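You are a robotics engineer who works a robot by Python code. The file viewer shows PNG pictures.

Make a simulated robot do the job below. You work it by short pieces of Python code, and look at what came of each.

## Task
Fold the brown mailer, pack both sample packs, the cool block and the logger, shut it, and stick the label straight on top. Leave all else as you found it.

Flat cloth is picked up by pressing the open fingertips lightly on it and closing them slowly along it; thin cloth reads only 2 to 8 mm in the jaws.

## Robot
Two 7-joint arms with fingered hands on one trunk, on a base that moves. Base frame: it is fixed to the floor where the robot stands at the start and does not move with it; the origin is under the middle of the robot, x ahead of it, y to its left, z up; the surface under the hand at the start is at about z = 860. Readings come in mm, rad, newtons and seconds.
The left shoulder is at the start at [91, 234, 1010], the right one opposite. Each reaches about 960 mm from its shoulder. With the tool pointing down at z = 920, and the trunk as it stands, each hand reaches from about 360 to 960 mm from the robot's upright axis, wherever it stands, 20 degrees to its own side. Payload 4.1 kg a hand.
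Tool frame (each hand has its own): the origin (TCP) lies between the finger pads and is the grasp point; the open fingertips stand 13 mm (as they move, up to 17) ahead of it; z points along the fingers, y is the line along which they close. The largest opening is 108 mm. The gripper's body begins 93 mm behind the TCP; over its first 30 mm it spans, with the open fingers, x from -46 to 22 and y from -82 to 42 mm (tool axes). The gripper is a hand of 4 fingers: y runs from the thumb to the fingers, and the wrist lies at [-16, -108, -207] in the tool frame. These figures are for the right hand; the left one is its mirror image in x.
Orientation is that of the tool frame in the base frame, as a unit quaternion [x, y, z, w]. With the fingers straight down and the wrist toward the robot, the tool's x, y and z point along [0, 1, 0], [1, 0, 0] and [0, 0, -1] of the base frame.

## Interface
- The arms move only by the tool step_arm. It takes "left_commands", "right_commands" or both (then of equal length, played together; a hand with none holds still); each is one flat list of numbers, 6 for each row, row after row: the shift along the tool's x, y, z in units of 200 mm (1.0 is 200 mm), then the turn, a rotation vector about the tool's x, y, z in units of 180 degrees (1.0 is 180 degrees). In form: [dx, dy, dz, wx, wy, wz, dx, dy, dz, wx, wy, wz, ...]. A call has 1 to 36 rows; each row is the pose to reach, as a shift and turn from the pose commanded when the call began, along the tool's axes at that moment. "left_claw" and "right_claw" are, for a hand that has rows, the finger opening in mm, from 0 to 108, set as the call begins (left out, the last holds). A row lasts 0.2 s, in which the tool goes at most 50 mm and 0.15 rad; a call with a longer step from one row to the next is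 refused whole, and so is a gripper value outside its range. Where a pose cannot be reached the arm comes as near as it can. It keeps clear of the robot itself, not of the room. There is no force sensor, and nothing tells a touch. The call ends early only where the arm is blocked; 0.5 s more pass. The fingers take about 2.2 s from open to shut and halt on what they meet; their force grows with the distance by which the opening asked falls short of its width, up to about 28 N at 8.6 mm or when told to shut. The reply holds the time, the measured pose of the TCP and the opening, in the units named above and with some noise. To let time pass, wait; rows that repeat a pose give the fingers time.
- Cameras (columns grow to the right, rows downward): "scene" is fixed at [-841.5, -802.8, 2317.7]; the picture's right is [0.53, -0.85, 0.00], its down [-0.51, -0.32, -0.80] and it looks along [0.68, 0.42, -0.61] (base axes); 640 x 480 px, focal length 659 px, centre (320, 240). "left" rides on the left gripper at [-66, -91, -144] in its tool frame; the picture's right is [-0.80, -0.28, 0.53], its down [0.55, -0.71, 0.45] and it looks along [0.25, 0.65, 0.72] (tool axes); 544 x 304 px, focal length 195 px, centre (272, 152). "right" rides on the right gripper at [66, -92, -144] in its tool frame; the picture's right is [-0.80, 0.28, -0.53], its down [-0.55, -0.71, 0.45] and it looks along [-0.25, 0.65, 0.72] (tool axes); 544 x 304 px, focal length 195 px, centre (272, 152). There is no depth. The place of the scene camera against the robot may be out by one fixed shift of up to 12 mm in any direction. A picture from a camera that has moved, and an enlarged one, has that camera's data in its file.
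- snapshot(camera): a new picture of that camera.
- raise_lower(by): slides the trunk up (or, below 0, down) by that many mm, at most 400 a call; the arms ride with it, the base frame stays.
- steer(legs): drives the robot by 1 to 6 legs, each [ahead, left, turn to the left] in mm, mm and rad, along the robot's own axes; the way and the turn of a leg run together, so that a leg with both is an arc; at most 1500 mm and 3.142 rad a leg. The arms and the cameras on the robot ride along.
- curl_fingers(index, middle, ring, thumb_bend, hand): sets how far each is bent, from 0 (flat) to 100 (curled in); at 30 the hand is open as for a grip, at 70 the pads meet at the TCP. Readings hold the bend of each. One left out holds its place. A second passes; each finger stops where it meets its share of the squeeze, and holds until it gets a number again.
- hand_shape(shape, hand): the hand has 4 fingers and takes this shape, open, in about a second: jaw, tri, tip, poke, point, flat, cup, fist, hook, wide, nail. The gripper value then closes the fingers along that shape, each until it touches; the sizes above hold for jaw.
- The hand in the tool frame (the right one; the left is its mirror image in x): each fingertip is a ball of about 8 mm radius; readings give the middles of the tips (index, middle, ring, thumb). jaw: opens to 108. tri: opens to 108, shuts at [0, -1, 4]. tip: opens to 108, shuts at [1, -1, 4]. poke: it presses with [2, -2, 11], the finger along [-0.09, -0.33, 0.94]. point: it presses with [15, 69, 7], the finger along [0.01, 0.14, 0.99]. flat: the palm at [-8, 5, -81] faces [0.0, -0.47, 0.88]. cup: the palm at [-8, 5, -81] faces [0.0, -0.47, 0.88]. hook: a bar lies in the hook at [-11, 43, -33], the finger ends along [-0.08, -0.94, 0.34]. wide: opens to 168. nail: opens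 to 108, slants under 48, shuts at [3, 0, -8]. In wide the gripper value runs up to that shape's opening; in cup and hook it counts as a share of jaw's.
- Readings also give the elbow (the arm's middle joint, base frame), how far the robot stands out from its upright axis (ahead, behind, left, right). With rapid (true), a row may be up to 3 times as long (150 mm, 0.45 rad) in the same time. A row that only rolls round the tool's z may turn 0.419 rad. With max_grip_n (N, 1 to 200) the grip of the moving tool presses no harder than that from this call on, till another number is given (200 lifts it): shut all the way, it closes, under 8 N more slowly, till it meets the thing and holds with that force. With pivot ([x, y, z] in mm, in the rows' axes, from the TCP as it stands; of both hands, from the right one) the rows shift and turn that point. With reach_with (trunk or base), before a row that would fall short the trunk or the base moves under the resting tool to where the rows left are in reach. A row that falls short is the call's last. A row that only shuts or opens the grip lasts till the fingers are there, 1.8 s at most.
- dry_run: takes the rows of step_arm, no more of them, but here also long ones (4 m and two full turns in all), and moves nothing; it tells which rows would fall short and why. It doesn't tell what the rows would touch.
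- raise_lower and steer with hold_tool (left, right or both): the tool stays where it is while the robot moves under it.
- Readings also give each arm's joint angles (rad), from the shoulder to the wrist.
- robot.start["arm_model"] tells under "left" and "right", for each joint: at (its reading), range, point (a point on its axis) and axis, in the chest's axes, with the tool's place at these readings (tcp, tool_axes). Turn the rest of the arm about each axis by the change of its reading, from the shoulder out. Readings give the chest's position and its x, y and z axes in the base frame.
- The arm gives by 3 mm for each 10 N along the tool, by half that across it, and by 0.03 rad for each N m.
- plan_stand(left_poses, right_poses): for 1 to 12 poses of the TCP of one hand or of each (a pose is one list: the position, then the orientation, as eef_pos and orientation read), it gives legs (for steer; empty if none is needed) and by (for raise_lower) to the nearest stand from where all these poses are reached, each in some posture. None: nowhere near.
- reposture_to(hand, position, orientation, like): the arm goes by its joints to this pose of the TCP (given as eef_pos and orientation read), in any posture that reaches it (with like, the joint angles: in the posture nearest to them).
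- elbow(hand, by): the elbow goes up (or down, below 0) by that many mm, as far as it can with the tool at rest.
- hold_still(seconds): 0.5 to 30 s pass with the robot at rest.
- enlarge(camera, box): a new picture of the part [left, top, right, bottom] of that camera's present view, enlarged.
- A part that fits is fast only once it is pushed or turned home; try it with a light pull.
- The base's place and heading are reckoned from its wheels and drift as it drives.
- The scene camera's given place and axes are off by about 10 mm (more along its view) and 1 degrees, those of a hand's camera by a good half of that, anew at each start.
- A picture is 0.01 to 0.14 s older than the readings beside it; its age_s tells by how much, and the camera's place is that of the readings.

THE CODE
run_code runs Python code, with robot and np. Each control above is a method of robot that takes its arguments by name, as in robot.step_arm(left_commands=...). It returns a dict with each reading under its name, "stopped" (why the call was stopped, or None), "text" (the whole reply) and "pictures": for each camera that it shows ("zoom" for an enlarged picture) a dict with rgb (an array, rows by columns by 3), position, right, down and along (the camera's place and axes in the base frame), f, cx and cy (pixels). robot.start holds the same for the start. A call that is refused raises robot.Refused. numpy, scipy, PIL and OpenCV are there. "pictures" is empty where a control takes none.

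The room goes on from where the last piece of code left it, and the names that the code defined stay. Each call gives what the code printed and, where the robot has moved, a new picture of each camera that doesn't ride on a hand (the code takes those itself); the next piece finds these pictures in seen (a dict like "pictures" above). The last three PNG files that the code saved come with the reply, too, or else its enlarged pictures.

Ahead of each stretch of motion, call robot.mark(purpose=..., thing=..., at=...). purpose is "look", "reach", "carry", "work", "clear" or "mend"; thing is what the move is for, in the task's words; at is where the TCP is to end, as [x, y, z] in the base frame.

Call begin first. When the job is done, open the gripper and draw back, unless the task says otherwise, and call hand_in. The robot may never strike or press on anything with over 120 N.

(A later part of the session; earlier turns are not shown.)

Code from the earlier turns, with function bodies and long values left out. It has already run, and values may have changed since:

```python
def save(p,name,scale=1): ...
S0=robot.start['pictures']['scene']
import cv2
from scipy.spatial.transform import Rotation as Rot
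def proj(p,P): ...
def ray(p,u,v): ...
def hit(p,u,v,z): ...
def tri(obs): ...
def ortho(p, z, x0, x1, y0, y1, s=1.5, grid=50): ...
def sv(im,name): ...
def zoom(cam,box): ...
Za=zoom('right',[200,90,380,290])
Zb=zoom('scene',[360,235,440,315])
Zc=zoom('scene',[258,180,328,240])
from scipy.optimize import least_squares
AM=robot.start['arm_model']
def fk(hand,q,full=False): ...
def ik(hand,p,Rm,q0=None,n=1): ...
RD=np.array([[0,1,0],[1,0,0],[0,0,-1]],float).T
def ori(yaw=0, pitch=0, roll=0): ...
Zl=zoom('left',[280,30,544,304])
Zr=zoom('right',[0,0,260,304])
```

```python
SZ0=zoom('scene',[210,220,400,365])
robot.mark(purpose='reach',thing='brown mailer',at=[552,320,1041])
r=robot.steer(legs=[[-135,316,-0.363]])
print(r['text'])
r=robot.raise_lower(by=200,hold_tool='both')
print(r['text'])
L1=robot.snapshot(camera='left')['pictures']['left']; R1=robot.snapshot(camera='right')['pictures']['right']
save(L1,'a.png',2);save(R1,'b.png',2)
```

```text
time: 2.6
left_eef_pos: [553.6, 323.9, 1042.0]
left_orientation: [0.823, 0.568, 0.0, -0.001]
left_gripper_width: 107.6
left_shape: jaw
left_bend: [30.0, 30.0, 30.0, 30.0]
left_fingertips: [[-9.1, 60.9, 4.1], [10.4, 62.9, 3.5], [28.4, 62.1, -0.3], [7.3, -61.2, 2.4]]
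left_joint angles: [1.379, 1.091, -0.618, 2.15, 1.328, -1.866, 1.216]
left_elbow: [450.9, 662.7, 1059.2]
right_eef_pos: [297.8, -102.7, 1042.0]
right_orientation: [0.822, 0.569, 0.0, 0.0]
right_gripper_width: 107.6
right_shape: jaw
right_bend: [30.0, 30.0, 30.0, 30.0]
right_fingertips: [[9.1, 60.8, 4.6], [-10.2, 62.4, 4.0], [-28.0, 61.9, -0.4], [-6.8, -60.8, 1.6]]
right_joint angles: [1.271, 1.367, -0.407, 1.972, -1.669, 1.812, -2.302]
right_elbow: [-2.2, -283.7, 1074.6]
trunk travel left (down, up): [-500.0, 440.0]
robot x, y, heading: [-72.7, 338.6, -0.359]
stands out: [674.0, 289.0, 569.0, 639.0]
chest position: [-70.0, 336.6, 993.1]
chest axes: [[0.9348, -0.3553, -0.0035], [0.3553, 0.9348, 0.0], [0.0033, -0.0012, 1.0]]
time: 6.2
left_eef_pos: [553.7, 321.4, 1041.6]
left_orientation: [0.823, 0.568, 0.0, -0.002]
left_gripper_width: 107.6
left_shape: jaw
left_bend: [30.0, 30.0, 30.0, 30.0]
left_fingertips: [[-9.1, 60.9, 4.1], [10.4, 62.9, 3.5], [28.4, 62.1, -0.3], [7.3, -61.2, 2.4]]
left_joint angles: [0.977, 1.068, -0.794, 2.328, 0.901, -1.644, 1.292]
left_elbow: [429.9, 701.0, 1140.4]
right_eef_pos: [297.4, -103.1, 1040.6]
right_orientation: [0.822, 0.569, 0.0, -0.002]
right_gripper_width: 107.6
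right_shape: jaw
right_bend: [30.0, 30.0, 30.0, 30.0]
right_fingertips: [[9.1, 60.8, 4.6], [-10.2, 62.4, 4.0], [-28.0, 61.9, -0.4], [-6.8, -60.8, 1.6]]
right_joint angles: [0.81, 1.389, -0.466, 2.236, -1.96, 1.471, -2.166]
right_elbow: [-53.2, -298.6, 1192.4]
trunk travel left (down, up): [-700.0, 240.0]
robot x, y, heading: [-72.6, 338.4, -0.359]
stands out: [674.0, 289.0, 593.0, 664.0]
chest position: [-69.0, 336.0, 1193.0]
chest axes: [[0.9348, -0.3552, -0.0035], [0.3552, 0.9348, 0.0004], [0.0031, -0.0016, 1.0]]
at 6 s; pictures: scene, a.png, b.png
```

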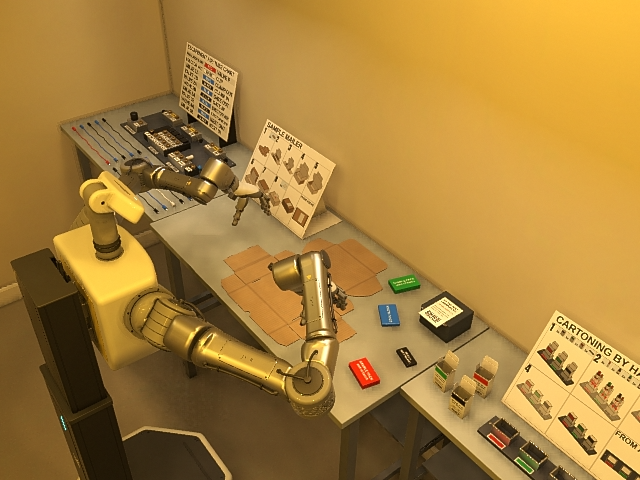

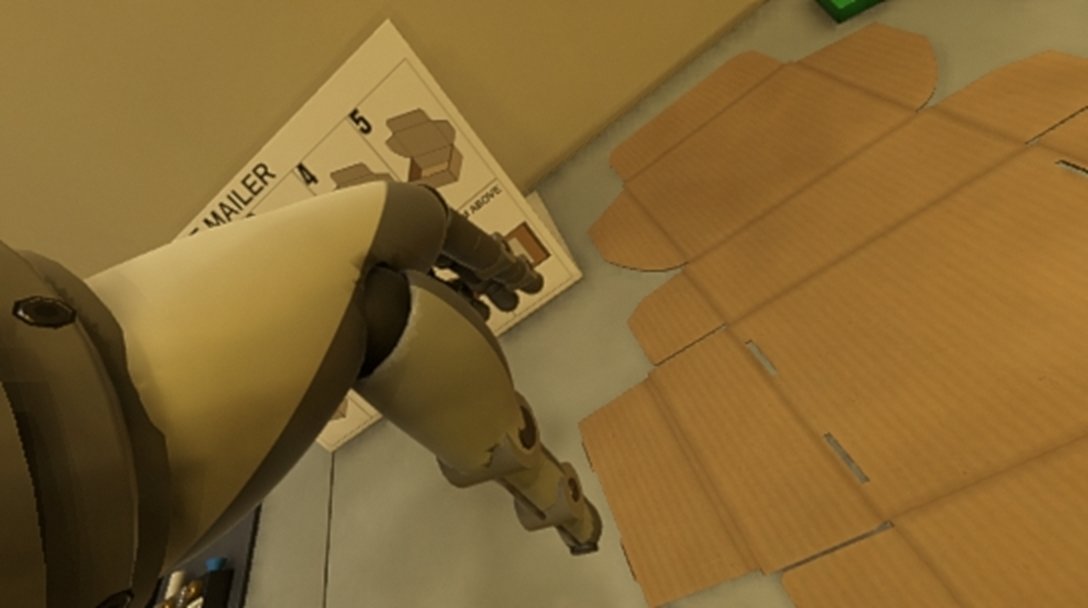

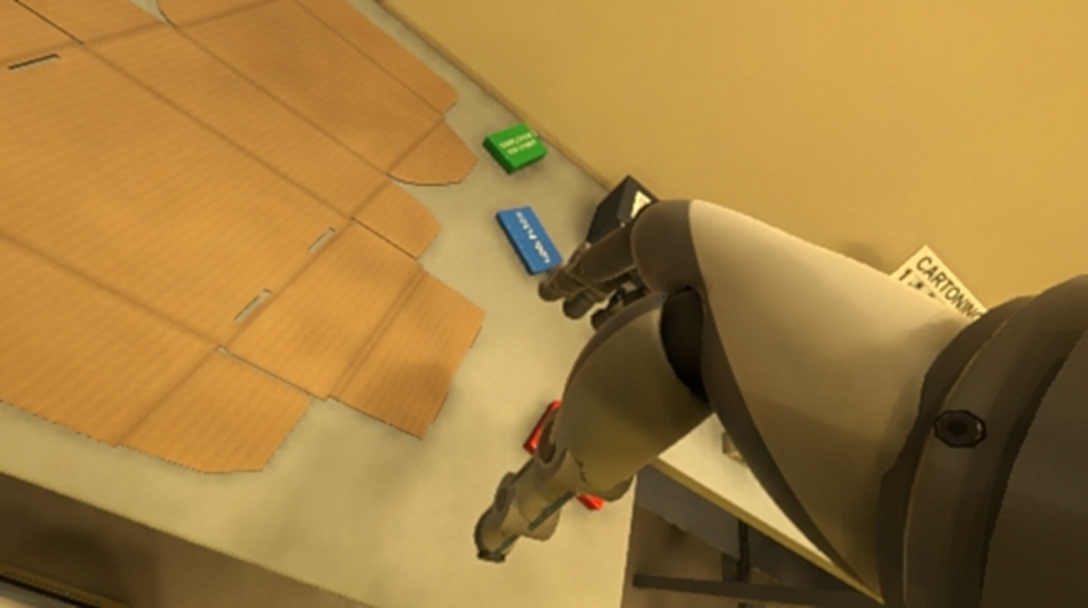

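```python
Zc=zoom('scene',[232,150,338,230]); 
# rectify card using its four corners in the full scene picture
Zc2=zoom('scene',[230,115,345,242])
def s2z(Z,u,v):
    o,d=ray(S0,u,v); return proj(Z,o+d*1000)
src=np.float32([s2z(Zc2,267.3,119.5),s2z(Zc2,335,164.5),s2z(Zc2,302,238.5),s2z(Zc2,239,188.5)])
H=cv2.getPerspectiveTransform(src,np.float32([[0,0],[1200,0],[1200,850],[0,850]]))
sv(cv2.warpPerspective(Zc2['rgb'],H,(1200,850),flags=cv2.INTER_CUBIC),'a.png')
Zd=zoom('scene',[232,160,320,230]); save(Zd,'b.png',1.6)
Ze=zoom('scene',[400,275,490,350]); save(Ze,'c.png',1.6)
SI=zoom('scene',[335,260,495,400])
```

```text
at 6 s; pictures: a.png, b.png, c.png
```

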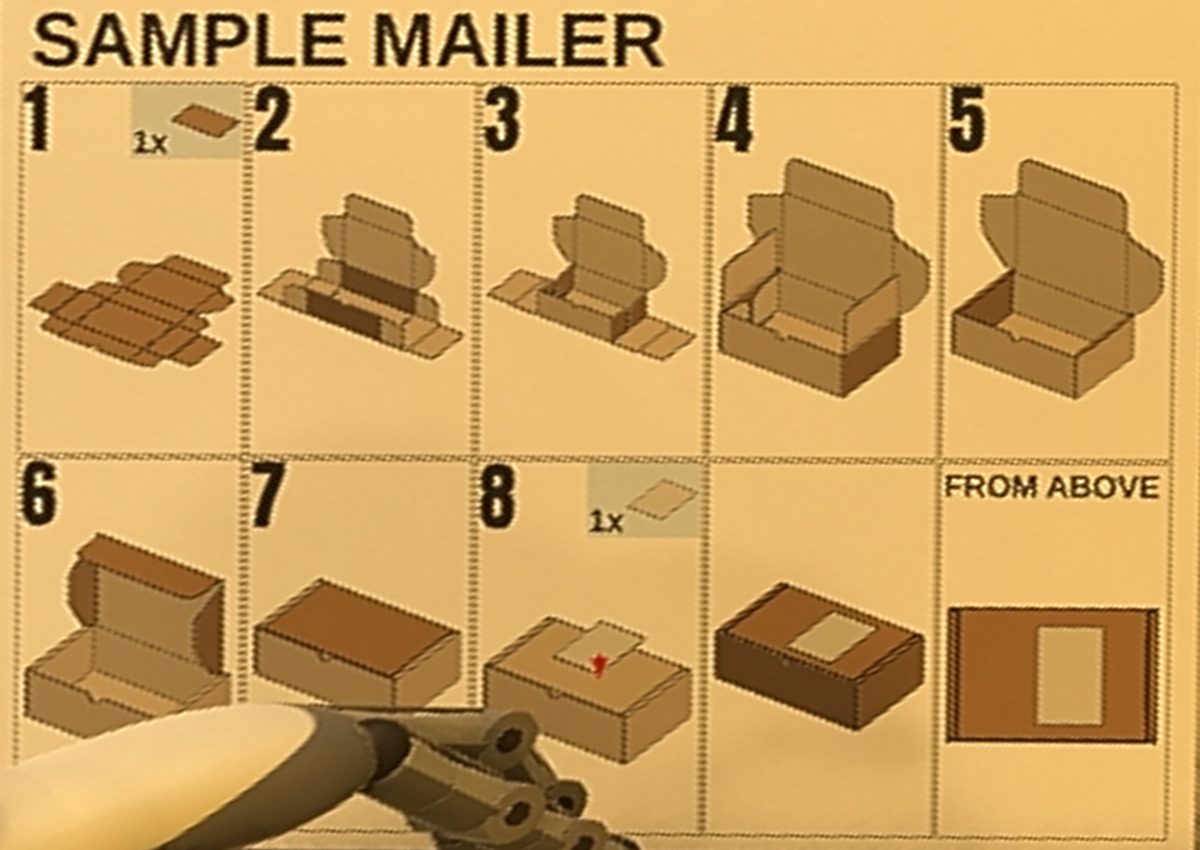

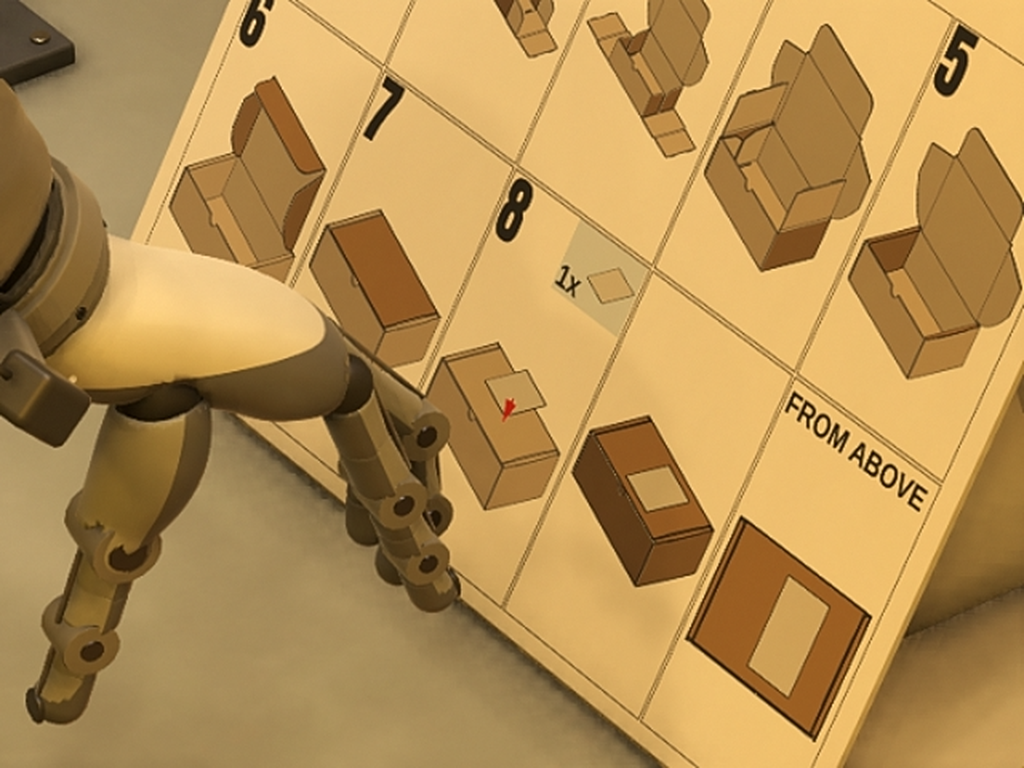

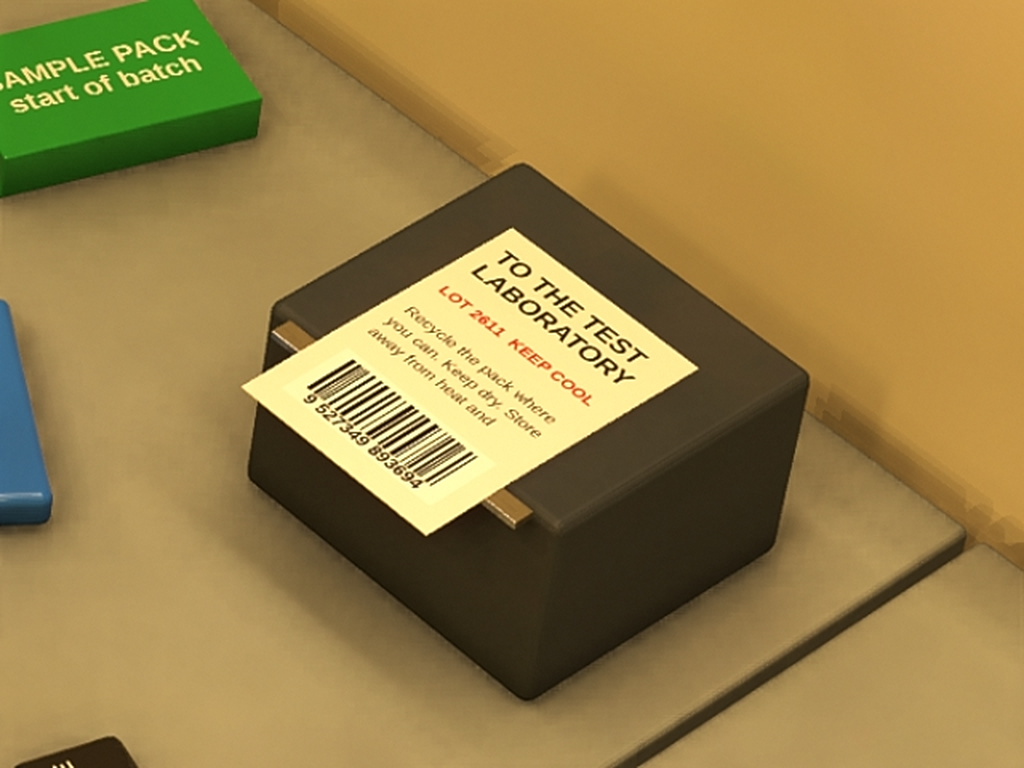

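```python
ANG=np.radians(-20.8); ORG=np.array([466.,128.,860.])
def RW(): return Rot.from_euler('z',ANG).as_matrix()
def w2b(P): return np.asarray(P,float)@RW().T+ORG
def b2w(P): return (np.asarray(P,float)-ORG)@RW()
def toW(p):
    q=dict(p); q['position']=b2w(p['position'])
    for k in('right','down','along'): q[k]=np.asarray(p[k])@RW()
    return q
SZ1=zoom('scene',[210,220,400,365])
sv(ortho(toW(SZ0),2,-180,400,-320,320,2),'a.png')
sv(ortho(toW(L1),2,-180,400,-320,320,2),'b.png')
sv(ortho(toW(R1),2,-180,400,-320,320,2),'c.png')
```

```text
at 6 s; pictures: a.png, b.png, c.png
```

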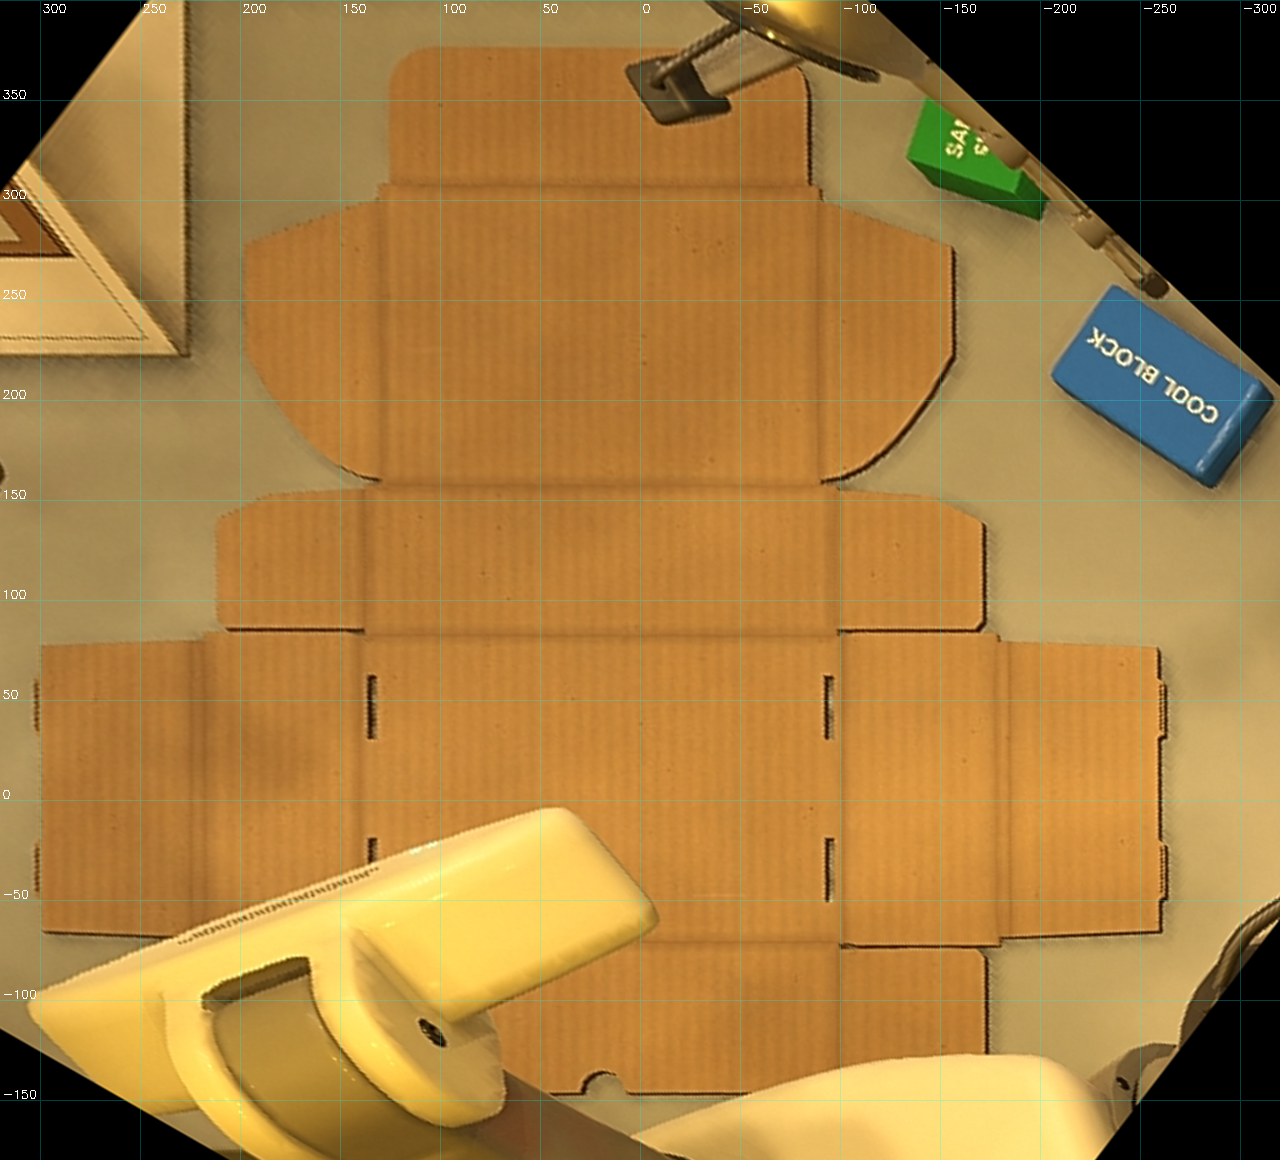

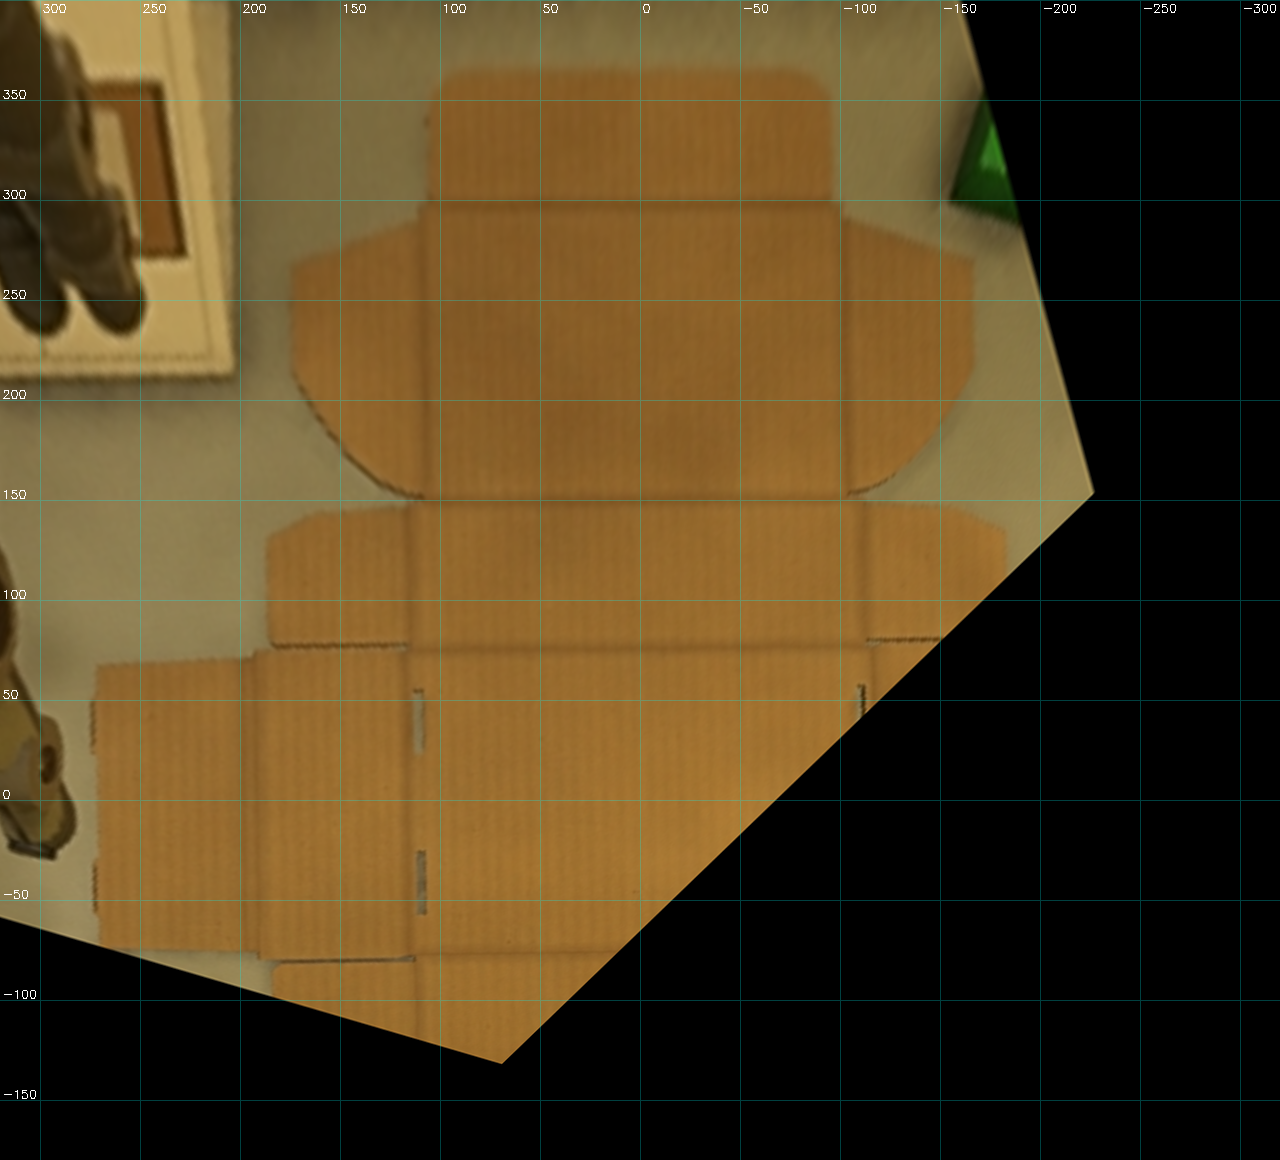

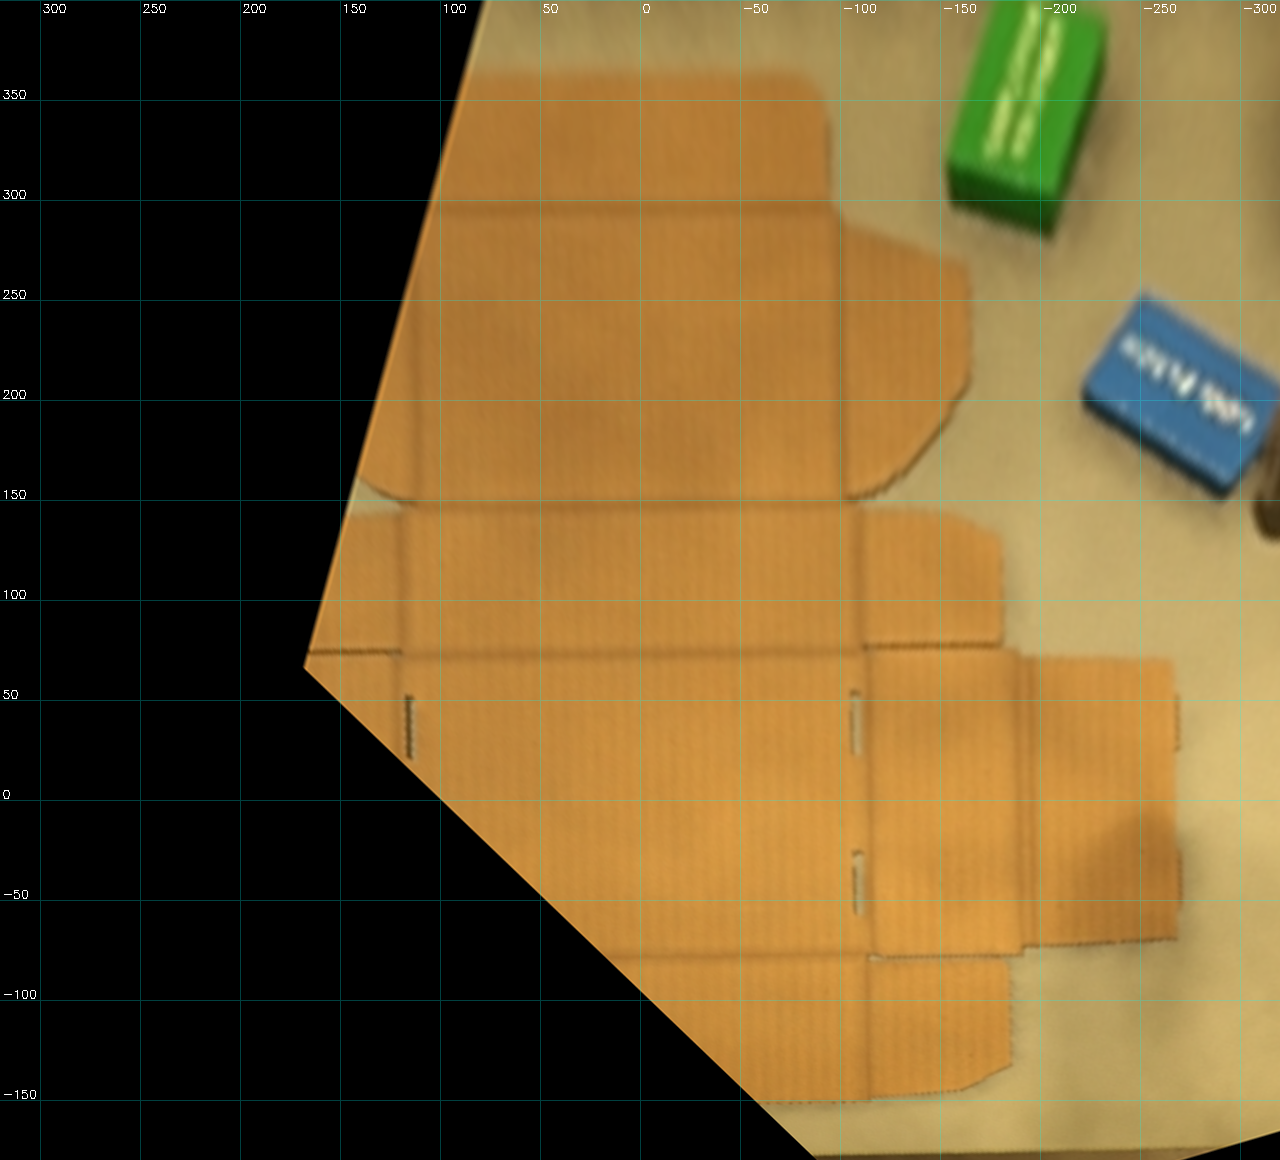

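```python
robot.mark(purpose='reach',thing='brown mailer',at=w2b([0,50,60]).round().tolist())
r=robot.hand_shape(shape='poke',hand='left'); print(r['left_fingertips'],r['left_bend'],r['left_gripper_width'])
r=robot.hand_shape(shape='nail',hand='right'); print(r['right_fingertips'],r['right_bend'],r['right_gripper_width'])
LAST=r
save(zoom('scene',[205,165,285,235]),'a.png',1.5)
save(zoom('left',[120,60,340,300]),'b.png',2)
save(zoom('right',[200,60,420,300]),'c.png',2)
```

```text
[[2.6, 35.0, 8.3], [9.8, -2.9, -45.3], [26.7, -7.6, -57.8], [-8.9, 29.4, -13.0]] [46.0, 90.0, 93.0, 0.0] 0.0
[[0.0, 56.9, 3.5], [-10.4, -4.0, -48.0], [-26.7, -6.6, -53.7], [-6.8, -60.8, 1.6]] [32.0, 91.0, 92.0, 31.0] 103.7
at 9 s; pictures: scene, a.png, b.png, c.png
```

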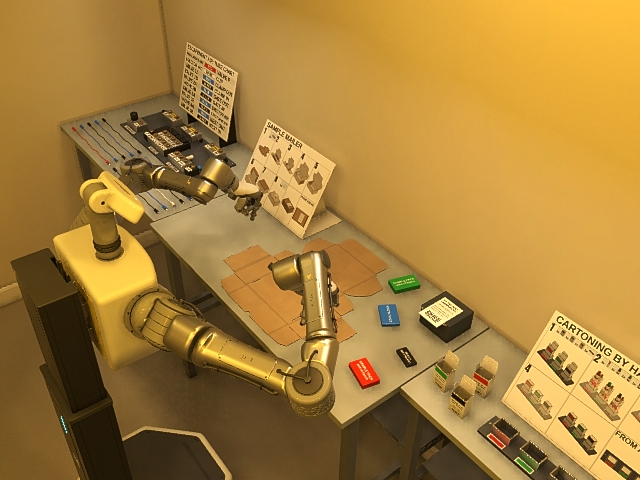

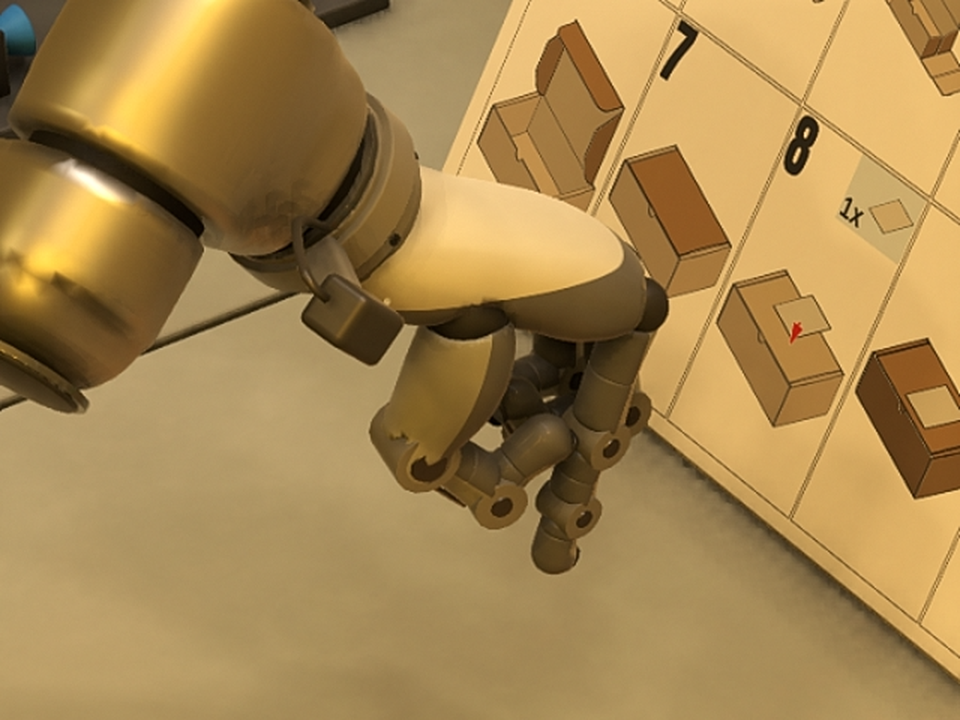

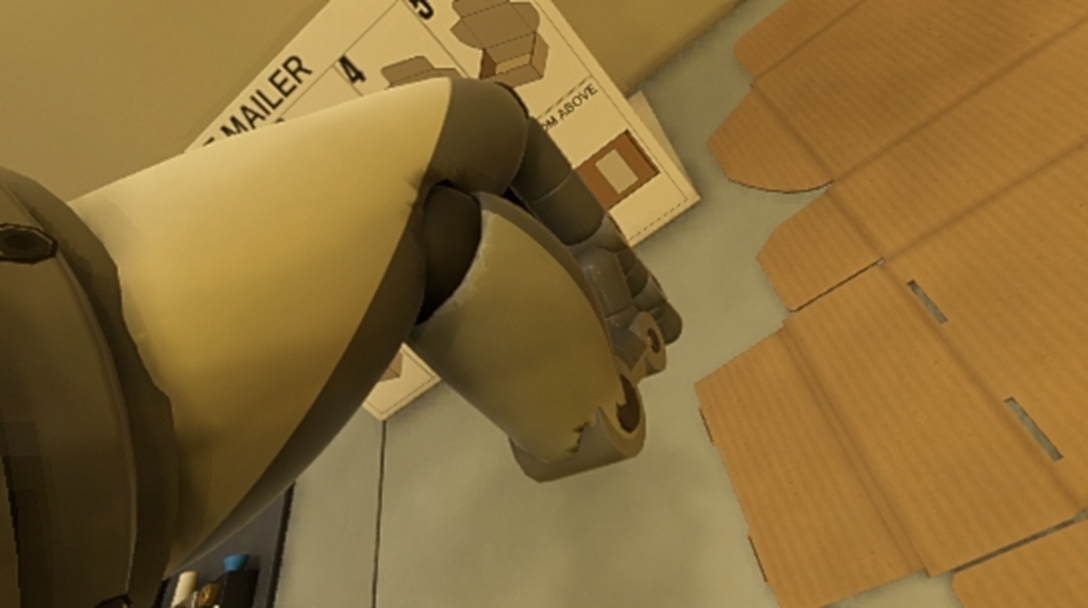

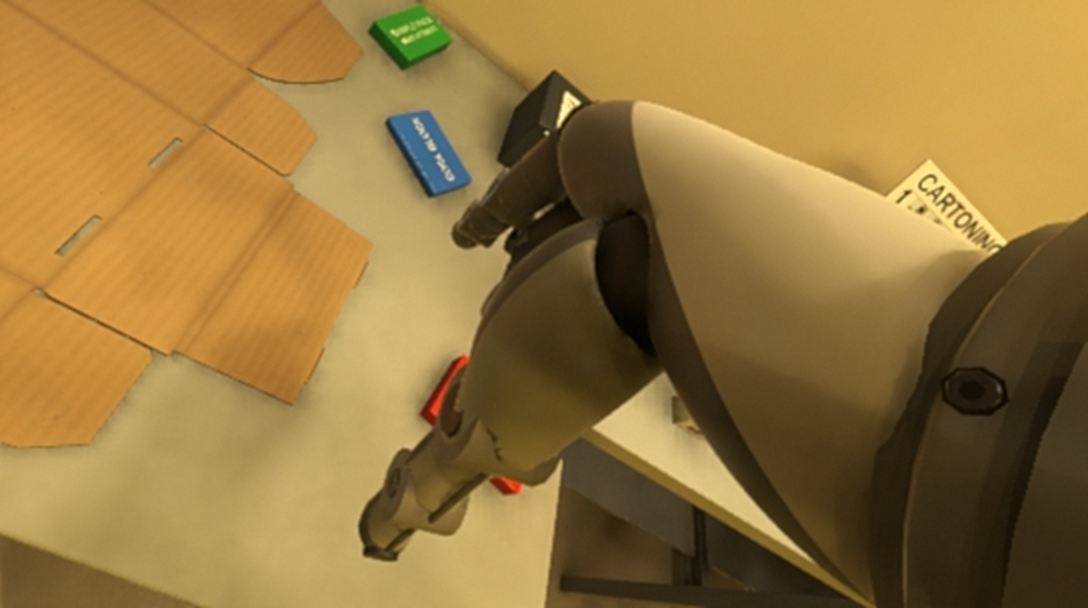

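```python
CMD={}
def meas(r,h):
    return b2w(r[h+'_eef_pos']), RW().T@Rot.from_quat(r[h+'_orientation']).as_matrix()
def sync(r,h): CMD[h]=meas(r,h)
def tips(r,h):
    p,R=meas(r,h); return p+np.array(r[h+'_fingertips'])@R.T
def at(pt,R,tip=(0,0,0)): return (np.asarray(pt,float)-R@np.asarray(tip,float),R)
def slerp(R0,R1,t): return R0@Rot.from_rotvec(Rot.from_matrix(R0.T@R1).as_rotvec()*t).as_matrix()
def seg(a,b,v=40,w=0.13,n=None,tip=(0,0,0)):
    tip=np.asarray(tip,float)
    ang=np.linalg.norm(Rot.from_matrix(a[1].T@b[1]).as_rotvec())
    if n is None: n=max(1,int(np.ceil(max(np.linalg.norm(b[0]-a[0])/v,ang/w)-1e-6)))
    pa=a[0]+a[1]@tip; pb=b[0]+b[1]@tip
    return [at(pa+(pb-pa)*(i/n),slerp(a[1],b[1],i/n),tip) for i in range(1,n+1)]
def path(h,wps,v=40,w=0.13,start=None,tip=(0,0,0)):
    cur=CMD[h] if start is None else start; out=[]
    for wp in wps:
        vv=wp[2] if len(wp)>2 else v
        out+=seg(cur,wp[:2],vv,w,tip=tip); cur=wp[:2]
    return out
def mkrows(h,poses):
    p0,R0=CMD[h]; o=[]
    for p,R in poses:
        o+=list(R0.T@(p-p0)/200)+list(Rot.from_matrix(R0.T@R).as_rotvec()/np.pi)
    return [float(x) for x in o]
def status(r,hs=('left','right')):
    print('t',r['time'],'stopped',r['stopped'])
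    for h in hs:
        p,R=meas(r,h); e=p-CMD[h][0]; a=np.degrees(Rot.from_matrix(R@CMD[h][1].T).as_rotvec())
        print(h,'pos',p.round(1),'err',e.round(1),'rot',a.round(1),'open',r[h+'_gripper_width'],'q',np.round(r[h+'_joint angles'],2))
        print('   tips tool',r[h+'_fingertips'],'\n   tips W',tips(r,h).round(1).tolist())
def extra(r):
    keys=('time','left_','right_','trunk travel','robot x','stands out','chest ')
    for l in r['text'].split('\n'):
        if not l.startswith(keys): print('>>',l)
def go(left=None,right=None,lc=None,rc=None,quiet=False,**kw):
    global LAST
    P={'left':left,'right':right}; n=max(len(x) for x in P.values() if x)
    for h in P:
        if P[h]: P[h]=list(P[h])+[P[h][-1]]*(n-len(P[h]))
    for i in range(0,n,36):
        a=dict(kw)
        for h,c in(('left',lc),('right',rc)):
            if P[h]:
                a[h+'_commands']=mkrows(h,P[h][i:i+36])
                if c is not None and i==0: a[h+'_claw']=float(c)
        r=robot.step_arm(**a); LAST=r
        for h in P:
            if P[h]: CMD[h]=P[h][i:i+36][-1][:2]
        extra(r)
        if r['stopped']:
            print('STOPPED',r['stopped']); break
    if not quiet: status(r,[h for h in P if P[h]])
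    return r
def dry(left=None,right=None):
    a={}
    n=max(len(x) for x in (left,right) if x)
    idx=np.unique(np.linspace(0,n-1,min(n,36)).round().astype(int))
    for h,P in(('left',left),('right',right)):
        if P:
            P=list(P)+[P[-1]]*(n-len(P)); a[h+'_commands']=mkrows(h,[P[i] for i in idx])
    r=robot.dry_run(**a); print('dry:',r['text'][:900]); return r
def mark(purpose,thing,pose): robot.mark(purpose=purpose,thing=thing,at=w2b(pose[0]).round().tolist())
def quatW(R): return Rot.from_matrix(RW()@R).as_quat().tolist()
def ikW(h,pose,q0=None):
    C=np.array(LAST['chest axes']).T; c=np.array(LAST['chest position'])
    return ik(h,C.T@(w2b(pose[0])-c),C.T@RW()@pose[1],q0=LAST[h+'_joint angles'] if q0 is None else q0)
def snap(c): return robot.snapshot(camera=c)['pictures'][c]
sync(LAST,'left');sync(LAST,'right'); status(LAST)
pR=(np.array([-140.,-95,110]),ori(0,10))
q,e=ikW('right',pR,q0=[0.9,1.1,-0.9,2.2,0.7,-1.7,1.4]); print(q.round(2),e)
mark('reach','brown mailer',pR)
r=robot.reposture_to(hand='right',position=w2b(pR[0]).tolist(),orientation=quatW(pR[1]),like=q.tolist()); LAST=r
extra(r); sync(r,'right'); status(r)
R2=snap('right'); L2=snap('left'); save(R2,'a.png',2)
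```

```text
t 8.7 stopped None
left pos [ 13.2 212.1 180.3] err [0. 0. 0.] rot [0. 0. 0.] open 0.0 q [ 0.98  1.07 -0.79  2.33  0.9  -1.65  1.29]
   tips tool [[-1.9, -0.1, 2.8], [10.2, -4.4, -50.9], [27.5, -8.4, -59.0], [-5.8, -3.2, -43.6]] 
   tips W [[13.1, 210.2, 177.5], [9.0, 222.2, 231.2], [5.0, 239.5, 239.4], [10.2, 206.2, 223.9]]
right pos [ -74.1 -276.4  181.2] err [0. 0. 0.] rot [0. 0. 0.] open 103.7 q [ 0.81  1.39 -0.47  2.24 -1.96  1.47 -2.17]
   tips tool [[0.0, 56.9, 3.5], [-10.4, -4.0, -48.0], [-26.7, -6.6, -53.7], [-6.8, -60.8, 1.6]] 
   tips W [[-17.2, -276.2, 177.7], [-78.0, -286.8, 229.2], [-80.6, -303.1, 234.9], [-134.8, -283.4, 179.6]]
[ 0.2  -0.35 -0.57  2.46 -0.71 -1.96  0.07] 7.692091934156737
t 12.3 stopped None
left pos [ 13.7 215.7 180.9] err [0.5 3.6 0.6] rot [-0.1 -0.1 -0. ] open 0.0 q [ 0.98  1.07 -0.79  2.33  0.9  -1.64  1.29]
   tips tool [[-3.0, 1.2, 2.9], [10.2, -4.4, -50.9], [27.0, -8.5, -59.9], [-5.8, -3.2, -43.6]] 
   tips W [[14.9, 212.7, 178.0], [9.4, 225.9, 231.8], [5.3, 242.6, 240.8], [10.6, 209.9, 224.5]]
right pos [-139.7  -94.4  109.1] err [0. 0. 0.] rot [0. 0. 0.] open 103.7 q [ 2.25  0.51 -2.16  2.51 -2.34  1.22 -0.46]
   tips tool [[0.0, 56.9, 3.5], [-10.0, -3.5, -51.3], [-27.9, -8.3, -60.0], [-6.8, -60.8, 1.6]] 
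   tips W [[-83.0, -94.2, 115.4], [-151.9, -104.4, 159.0], [-158.1, -122.3, 166.8], [-199.3, -101.4, 97.1]]
at 12 s; pictures: scene, a.png
```

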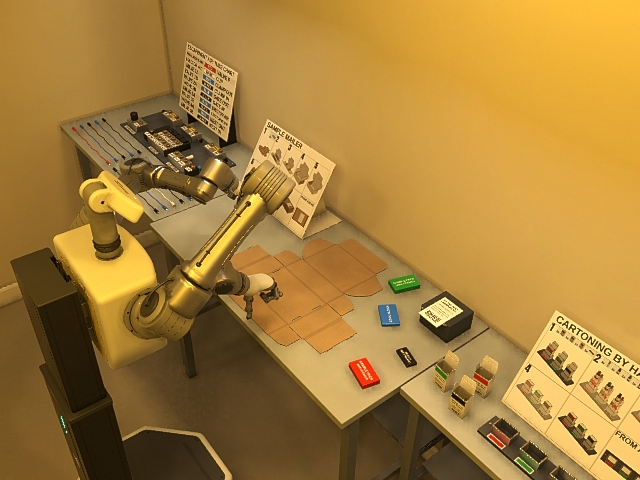

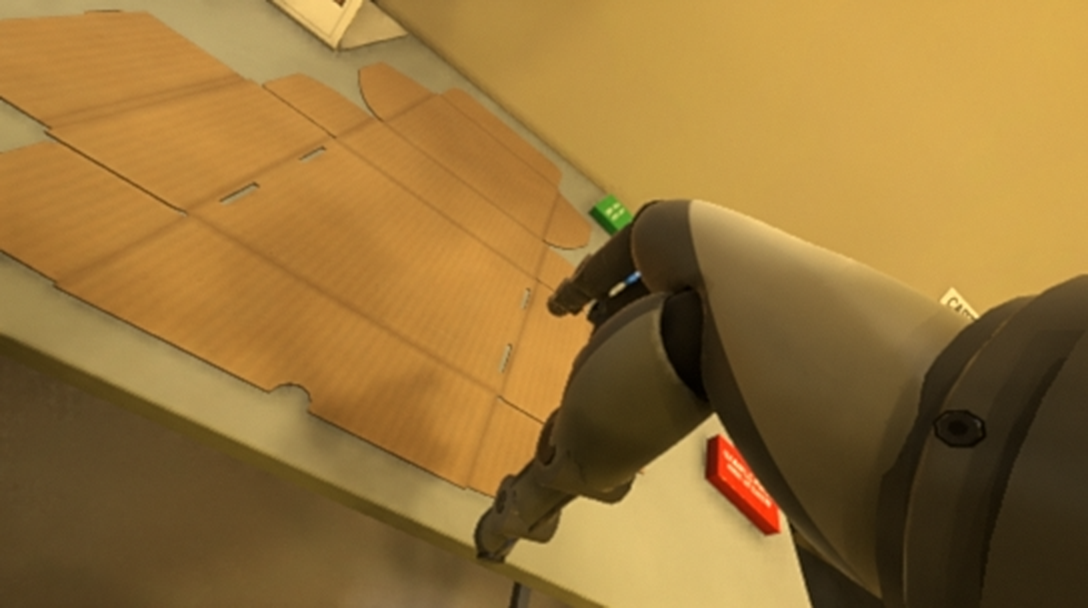

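```python
def ikbest(hand,p,Rm,q0):
    m=AM[hand]; lo=np.array(m['range'])[:,0]; hi=np.array(m['range'])[:,1]
    q0=np.clip(np.array(q0,float),lo+.02,hi-.02)
    def f(q):
        P,R_=fk(hand,q)
        bar=np.maximum(0,0.35-(hi-q))+np.maximum(0,0.35-(q-lo))
        return np.r_[(P-p),200*Rot.from_matrix(R_@Rm.T).as_rotvec(),0.5*(q-q0),8*bar]
    s=least_squares(f,q0,bounds=(lo,hi),max_nfev=100)
    q=s.x; return q,np.linalg.norm(s.fun[:6]),np.minimum(hi-q,q-lo)
tests={'frontscoop':((-140,-80,15),ori(0,15)),'frontup':((-70,-80,70),ori(0,10)),'side':((0,-270,15),ori(90,15)),'sidetop':((0,-110,160),ori(90,0)),'hold':((0,-40,12),ori(70,0)),'dust':((230,-150,15),ori(90,15)),'backpush':((100,-90,70),ori(90,20)),'tuck':((350,-30,15),ori(0,0)),'ear':((-60,-150,50),ori(0,0))}
for D in (580,660,720):
  for h in (200,330):
    print('D',D,'h',h)
    for k,(p,R) in tests.items():
        yaw=np.degrees(np.arctan2(R[1,1],R[0,1]))
        q,e,mg=ikbest('right',np.array([D+p[0]-4,p[1],860+p[2]-992.7-h]),R,[0.9,1.2,-0.8,2.0,0.7+yaw/110,-1.5,1.4-yaw/50])
        print('   %-10s e%4.0f margin %.2f j%d'%(k,e,mg.min(),mg.argmin()+1),q.round(1))
```

```text
D 580 h 200
   frontscoop e   0 margin 0.14 j4 [-0.1 -0.1 -0.8  2.4 -0.6 -1.6  0.4]
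   frontup    e   0 margin 0.03 j4 [ 1.2  0.8 -1.6  2.5  0.3 -1.7  2. ]
   side       e   0 margin 0.70 j6 [ 0.6  1.  -0.4  1.7  1.9 -1.3 -1.1]
   sidetop    e   0 margin 0.55 j4 [ 1.   0.9 -0.7  2.   1.7 -1.4 -0.4]
   hold       e   0 margin 0.52 j4 [ 0.8  0.7 -0.9  2.   1.1 -1.2  0. ]
   dust       e  18 margin 0.33 j4 [ 1.3  0.4 -0.4  0.4  1.6 -1.4 -1.5]
   backpush   e   0 margin 0.76 j6 [ 0.9  0.7 -0.6  1.5  1.8 -1.2 -0.9]
   tuck       e  27 margin 0.33 j4 [ 1.5  0.1 -1.9  0.4  1.6 -0.6  0.8]
   ear        e   0 margin 0.08 j4 [ 0.8  0.9 -1.1  2.4  0.5 -1.7  1.5]
D 580 h 330
   frontscoop e   0 margin 0.35 j4 [ 0.4  0.6 -1.5  2.2 -0.4 -1.6  1.6]
   frontup    e   0 margin 0.33 j4 [ 0.5  0.6 -1.2  2.2 -0.1 -1.6  1.4]
   side       e   0 margin 0.76 j6 [ 0.5  0.8 -0.5  1.5  1.8 -1.3 -1.3]
   sidetop    e   0 margin 0.59 j4 [ 0.9  0.8 -0.8  1.9  1.5 -1.2 -0.5]
   hold       e   0 margin 0.72 j4 [ 0.7  0.6 -1.   1.8  1.  -1.  -0.1]
   dust       e  44 margin 0.33 j4 [ 1.1  0.3 -0.4  0.4  1.6 -1.2 -1.7]
   backpush   e   0 margin 0.81 j6 [ 0.8  0.5 -0.6  1.3  1.8 -1.2 -1.2]
   tuck       e  56 margin 0.26 j3 [ 1.3  0.  -2.3  0.4  1.5 -0.4  1.2]
   ear        e   0 margin 0.32 j4 [ 0.5  0.7 -1.   2.2  0.1 -1.5  1.3]
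D 660 h 200
   frontscoop e   0 margin 0.27 j4 [ 0.2  0.2 -0.8  2.2 -0.4 -1.7  0.8]
   frontup    e   0 margin 0.28 j4 [ 0.9  0.7 -1.2  2.2  0.3 -1.7  1.5]
   side       e   0 margin 0.59 j6 [ 0.8  0.8 -0.5  1.4  1.9 -1.4 -1.2]
   sidetop    e   0 margin 0.58 j6 [ 1.1  0.8 -0.7  1.6  1.7 -1.4 -0.6]
   hold       e   0 margin 0.82 j4 [ 0.9  0.6 -0.9  1.7  1.2 -1.1 -0.2]
   dust       e  69 margin 0.33 j4 [ 1.3  0.4 -0.4  0.4  1.6 -1.2 -1.5]
   backpush   e   0 margin 0.63 j6 [ 1.1  0.5 -0.5  0.9  1.8 -1.4 -1.2]
   tuck       e  88 margin 0.33 j4 [ 1.5  0.1 -2.1  0.4  1.6 -0.4  1. ]
   ear        e   0 margin 0.33 j4 [ 0.8  0.8 -0.9  2.2  0.5 -1.6  1.3]
D 660 h 330
   frontscoop e   0 margin 0.48 j4 [ 0.6  0.6 -1.4  2.  -0.3 -1.5  1.6]
   frontup    e   0 margin 0.50 j4 [ 0.7  0.7 -1.3  2.   0.  -1.5  1.5]
   side       e   0 margin 0.63 j6 [ 0.7  0.7 -0.5  1.1  1.8 -1.4 -1.5]
   sidetop    e   0 margin 0.72 j6 [ 1.   0.7 -0.8  1.6  1.6 -1.3 -0.7]
   hold       e   0 margin 0.92 j2 [ 0.8  0.5 -1.   1.5  1.2 -0.9 -0.3]
   dust       e  94 margin 0.33 j4 [ 1.1  0.3 -0.5  0.4  1.6 -1.  -1.6]
   backpush   e   1 margin 0.34 j4 [ 1.1  0.3 -0.3  0.4  1.6 -1.4 -1.6]
   tuck       e 119 margin 0.02 j3 [ 1.3  0.  -2.6  0.3  1.5 -0.2  1.5]
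   ear        e   0 margin 0.52 j4 [ 0.7  0.8 -1.2  2.   0.3 -1.3  1.4]
D 720 h 200
   frontscoop e   0 margin 0.34 j4 [ 0.7  0.6 -1.2  2.2  0.  -1.6  1.4]
   frontup    e   0 margin 0.46 j4 [ 1.   0.7 -1.1  2.1  0.4 -1.5  1.4]
   side       e   0 margin 0.49 j6 [ 0.9  0.7 -0.5  1.   1.8 -1.5 -1.3]
   sidetop    e   0 margin 0.53 j6 [ 1.2  0.7 -0.7  1.3  1.7 -1.5 -0.7]
   hold       e   0 margin 0.89 j6 [ 1.   0.5 -0.9  1.4  1.3 -1.1 -0.3]
   dust       e 109 margin 0.33 j4 [ 1.3  0.3 -0.5  0.4  1.6 -1.1 -1.5]
   backpush   e  18 margin 0.33 j4 [ 1.3  0.3 -0.3  0.4  1.6 -1.4 -1.5]
   tuck       e 136 margin 0.21 j3 [ 1.5  0.1 -2.4  0.4  1.6 -0.3  1.3]
   ear        e   0 margin 0.51 j4 [ 0.9  0.8 -1.   2.   0.6 -1.4  1.3]
D 720 h 330
   frontscoop e   0 margin 0.61 j4 [ 0.6  0.6 -1.3  1.9 -0.2 -1.3  1.6]
   frontup    e   0 margin 0.67 j4 [ 0.8  0.6 -1.2  1.8  0.1 -1.3  1.5]
   side       e   4 margin 0.33 j4 [ 1.   0.5 -0.3  0.4  1.6 -1.5 -1.8]
   sidetop    e   0 margin 0.68 j6 [ 1.1  0.6 -0.8  1.3  1.6 -1.3 -0.9]
   hold       e   0 margin 0.83 j2 [ 0.9  0.4 -1.   1.2  1.3 -0.9 -0.5]
   dust       e 134 margin 0.33 j4 [ 1.1  0.3 -0.5  0.4  1.6 -0.9 -1.6]
   backpush   e  39 margin 0.33 j4 [ 1.2  0.3 -0.4  0.4  1.6 -1.3 -1.6]
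   tuck       e 169 margin 0.00 j3 [ 1.3  0.1 -2.6  0.3  1.4 -0.2  1.6]
   ear        e   0 margin 0.71 j4 [ 0.8  0.7 -1.2  1.8  0.4 -1.2  1.3]
at 12 s; pictures: none, as the robot has not moved
```

```python
SZ2=zoom('scene',[210,220,400,365])
mark('mend','brown mailer',CMD['right'])
r=robot.raise_lower(by=130,hold_tool='both'); LAST=r; extra(r); sync(r,'left'); sync(r,'right'); status(r); print(r['chest position'],r['right_elbow'])
C=np.array(LAST['chest axes']).T; c=np.array(LAST['chest position'])
def ikB(h,pose,q0):
    C=np.array(LAST['chest axes']).T; c=np.array(LAST['chest position'])
    return ikbest(h,C.T@(w2b(pose[0])-c),C.T@RW()@pose[1],q0)
for pR in [(np.array([-135.,-85,90]),ori(0,10)),(np.array([-135.,-85,90]),ori(0,0)),(np.array([-135.,-85,15]),ori(0,20)),(np.array([-70.,-85,70]),ori(0,20))]:
    q,e,mg=ikB('right',pR,[0.6,0.8,-1.1,2.2,0.1,-1.6,1.4]); print(q.round(2),round(e,1),mg.round(2), b2w(C@fk('right',q,True)[2][3]+c).round())
```

```text
t 14.9 stopped None
left pos [ 13.8 215.4 180.6] err [0. 0. 0.] rot [0. 0. 0.] open 0.0 q [ 0.76  1.   -0.96  2.26  0.57 -1.48  1.3 ]
   tips tool [[-3.0, 1.2, 2.9], [10.2, -4.4, -50.9], [27.0, -8.5, -59.9], [-5.8, -3.2, -43.6]] 
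   tips W [[15.0, 212.4, 177.7], [9.5, 225.6, 231.5], [5.4, 242.4, 240.5], [10.7, 209.6, 224.2]]
right pos [-140.   -94.1  109. ] err [0. 0. 0.] rot [0. 0. 0.] open 103.7 q [ 1.88  0.3  -2.26  2.37 -2.58  1.44 -0.33]
   tips tool [[0.0, 56.9, 3.5], [-10.0, -3.5, -51.3], [-27.9, -8.3, -60.0], [-6.8, -60.8, 1.6]] 
   tips W [[-83.3, -94.0, 115.3], [-152.2, -104.2, 158.9], [-158.4, -122.1, 166.7], [-199.6, -101.1, 97.0]]
[-66.2, 337.7, 1323.7] [294.2, 8.6, 1440.8]
[-0.12 -0.01 -0.71  2.3  -0.53 -1.49  0.48] 0.0 [1.03 0.39 1.86 0.22 2.33 0.51 2.52] [-529. -208.   82.]
[-0.02 -0.08 -0.63  2.28 -0.43 -1.73  0.4 ] 0.0 [1.13 0.32 1.94 0.23 2.43 0.28 2.6 ] [-489. -183.   84.]
[ 0.36  0.65 -1.44  2.14 -0.58 -1.52  1.61] 0.0 [1.51 1.05 1.12 0.38 2.29 0.49 1.4 ] [-364. -431.  166.]
[ 0.44  0.63 -1.26  2.17 -0.4  -1.52  1.45] 0.0 [1.59 1.03 1.3  0.34 2.46 0.49 1.55] [-331. -421.  176.]
at 15 s; pictures: scene, 038_zoom.png
```

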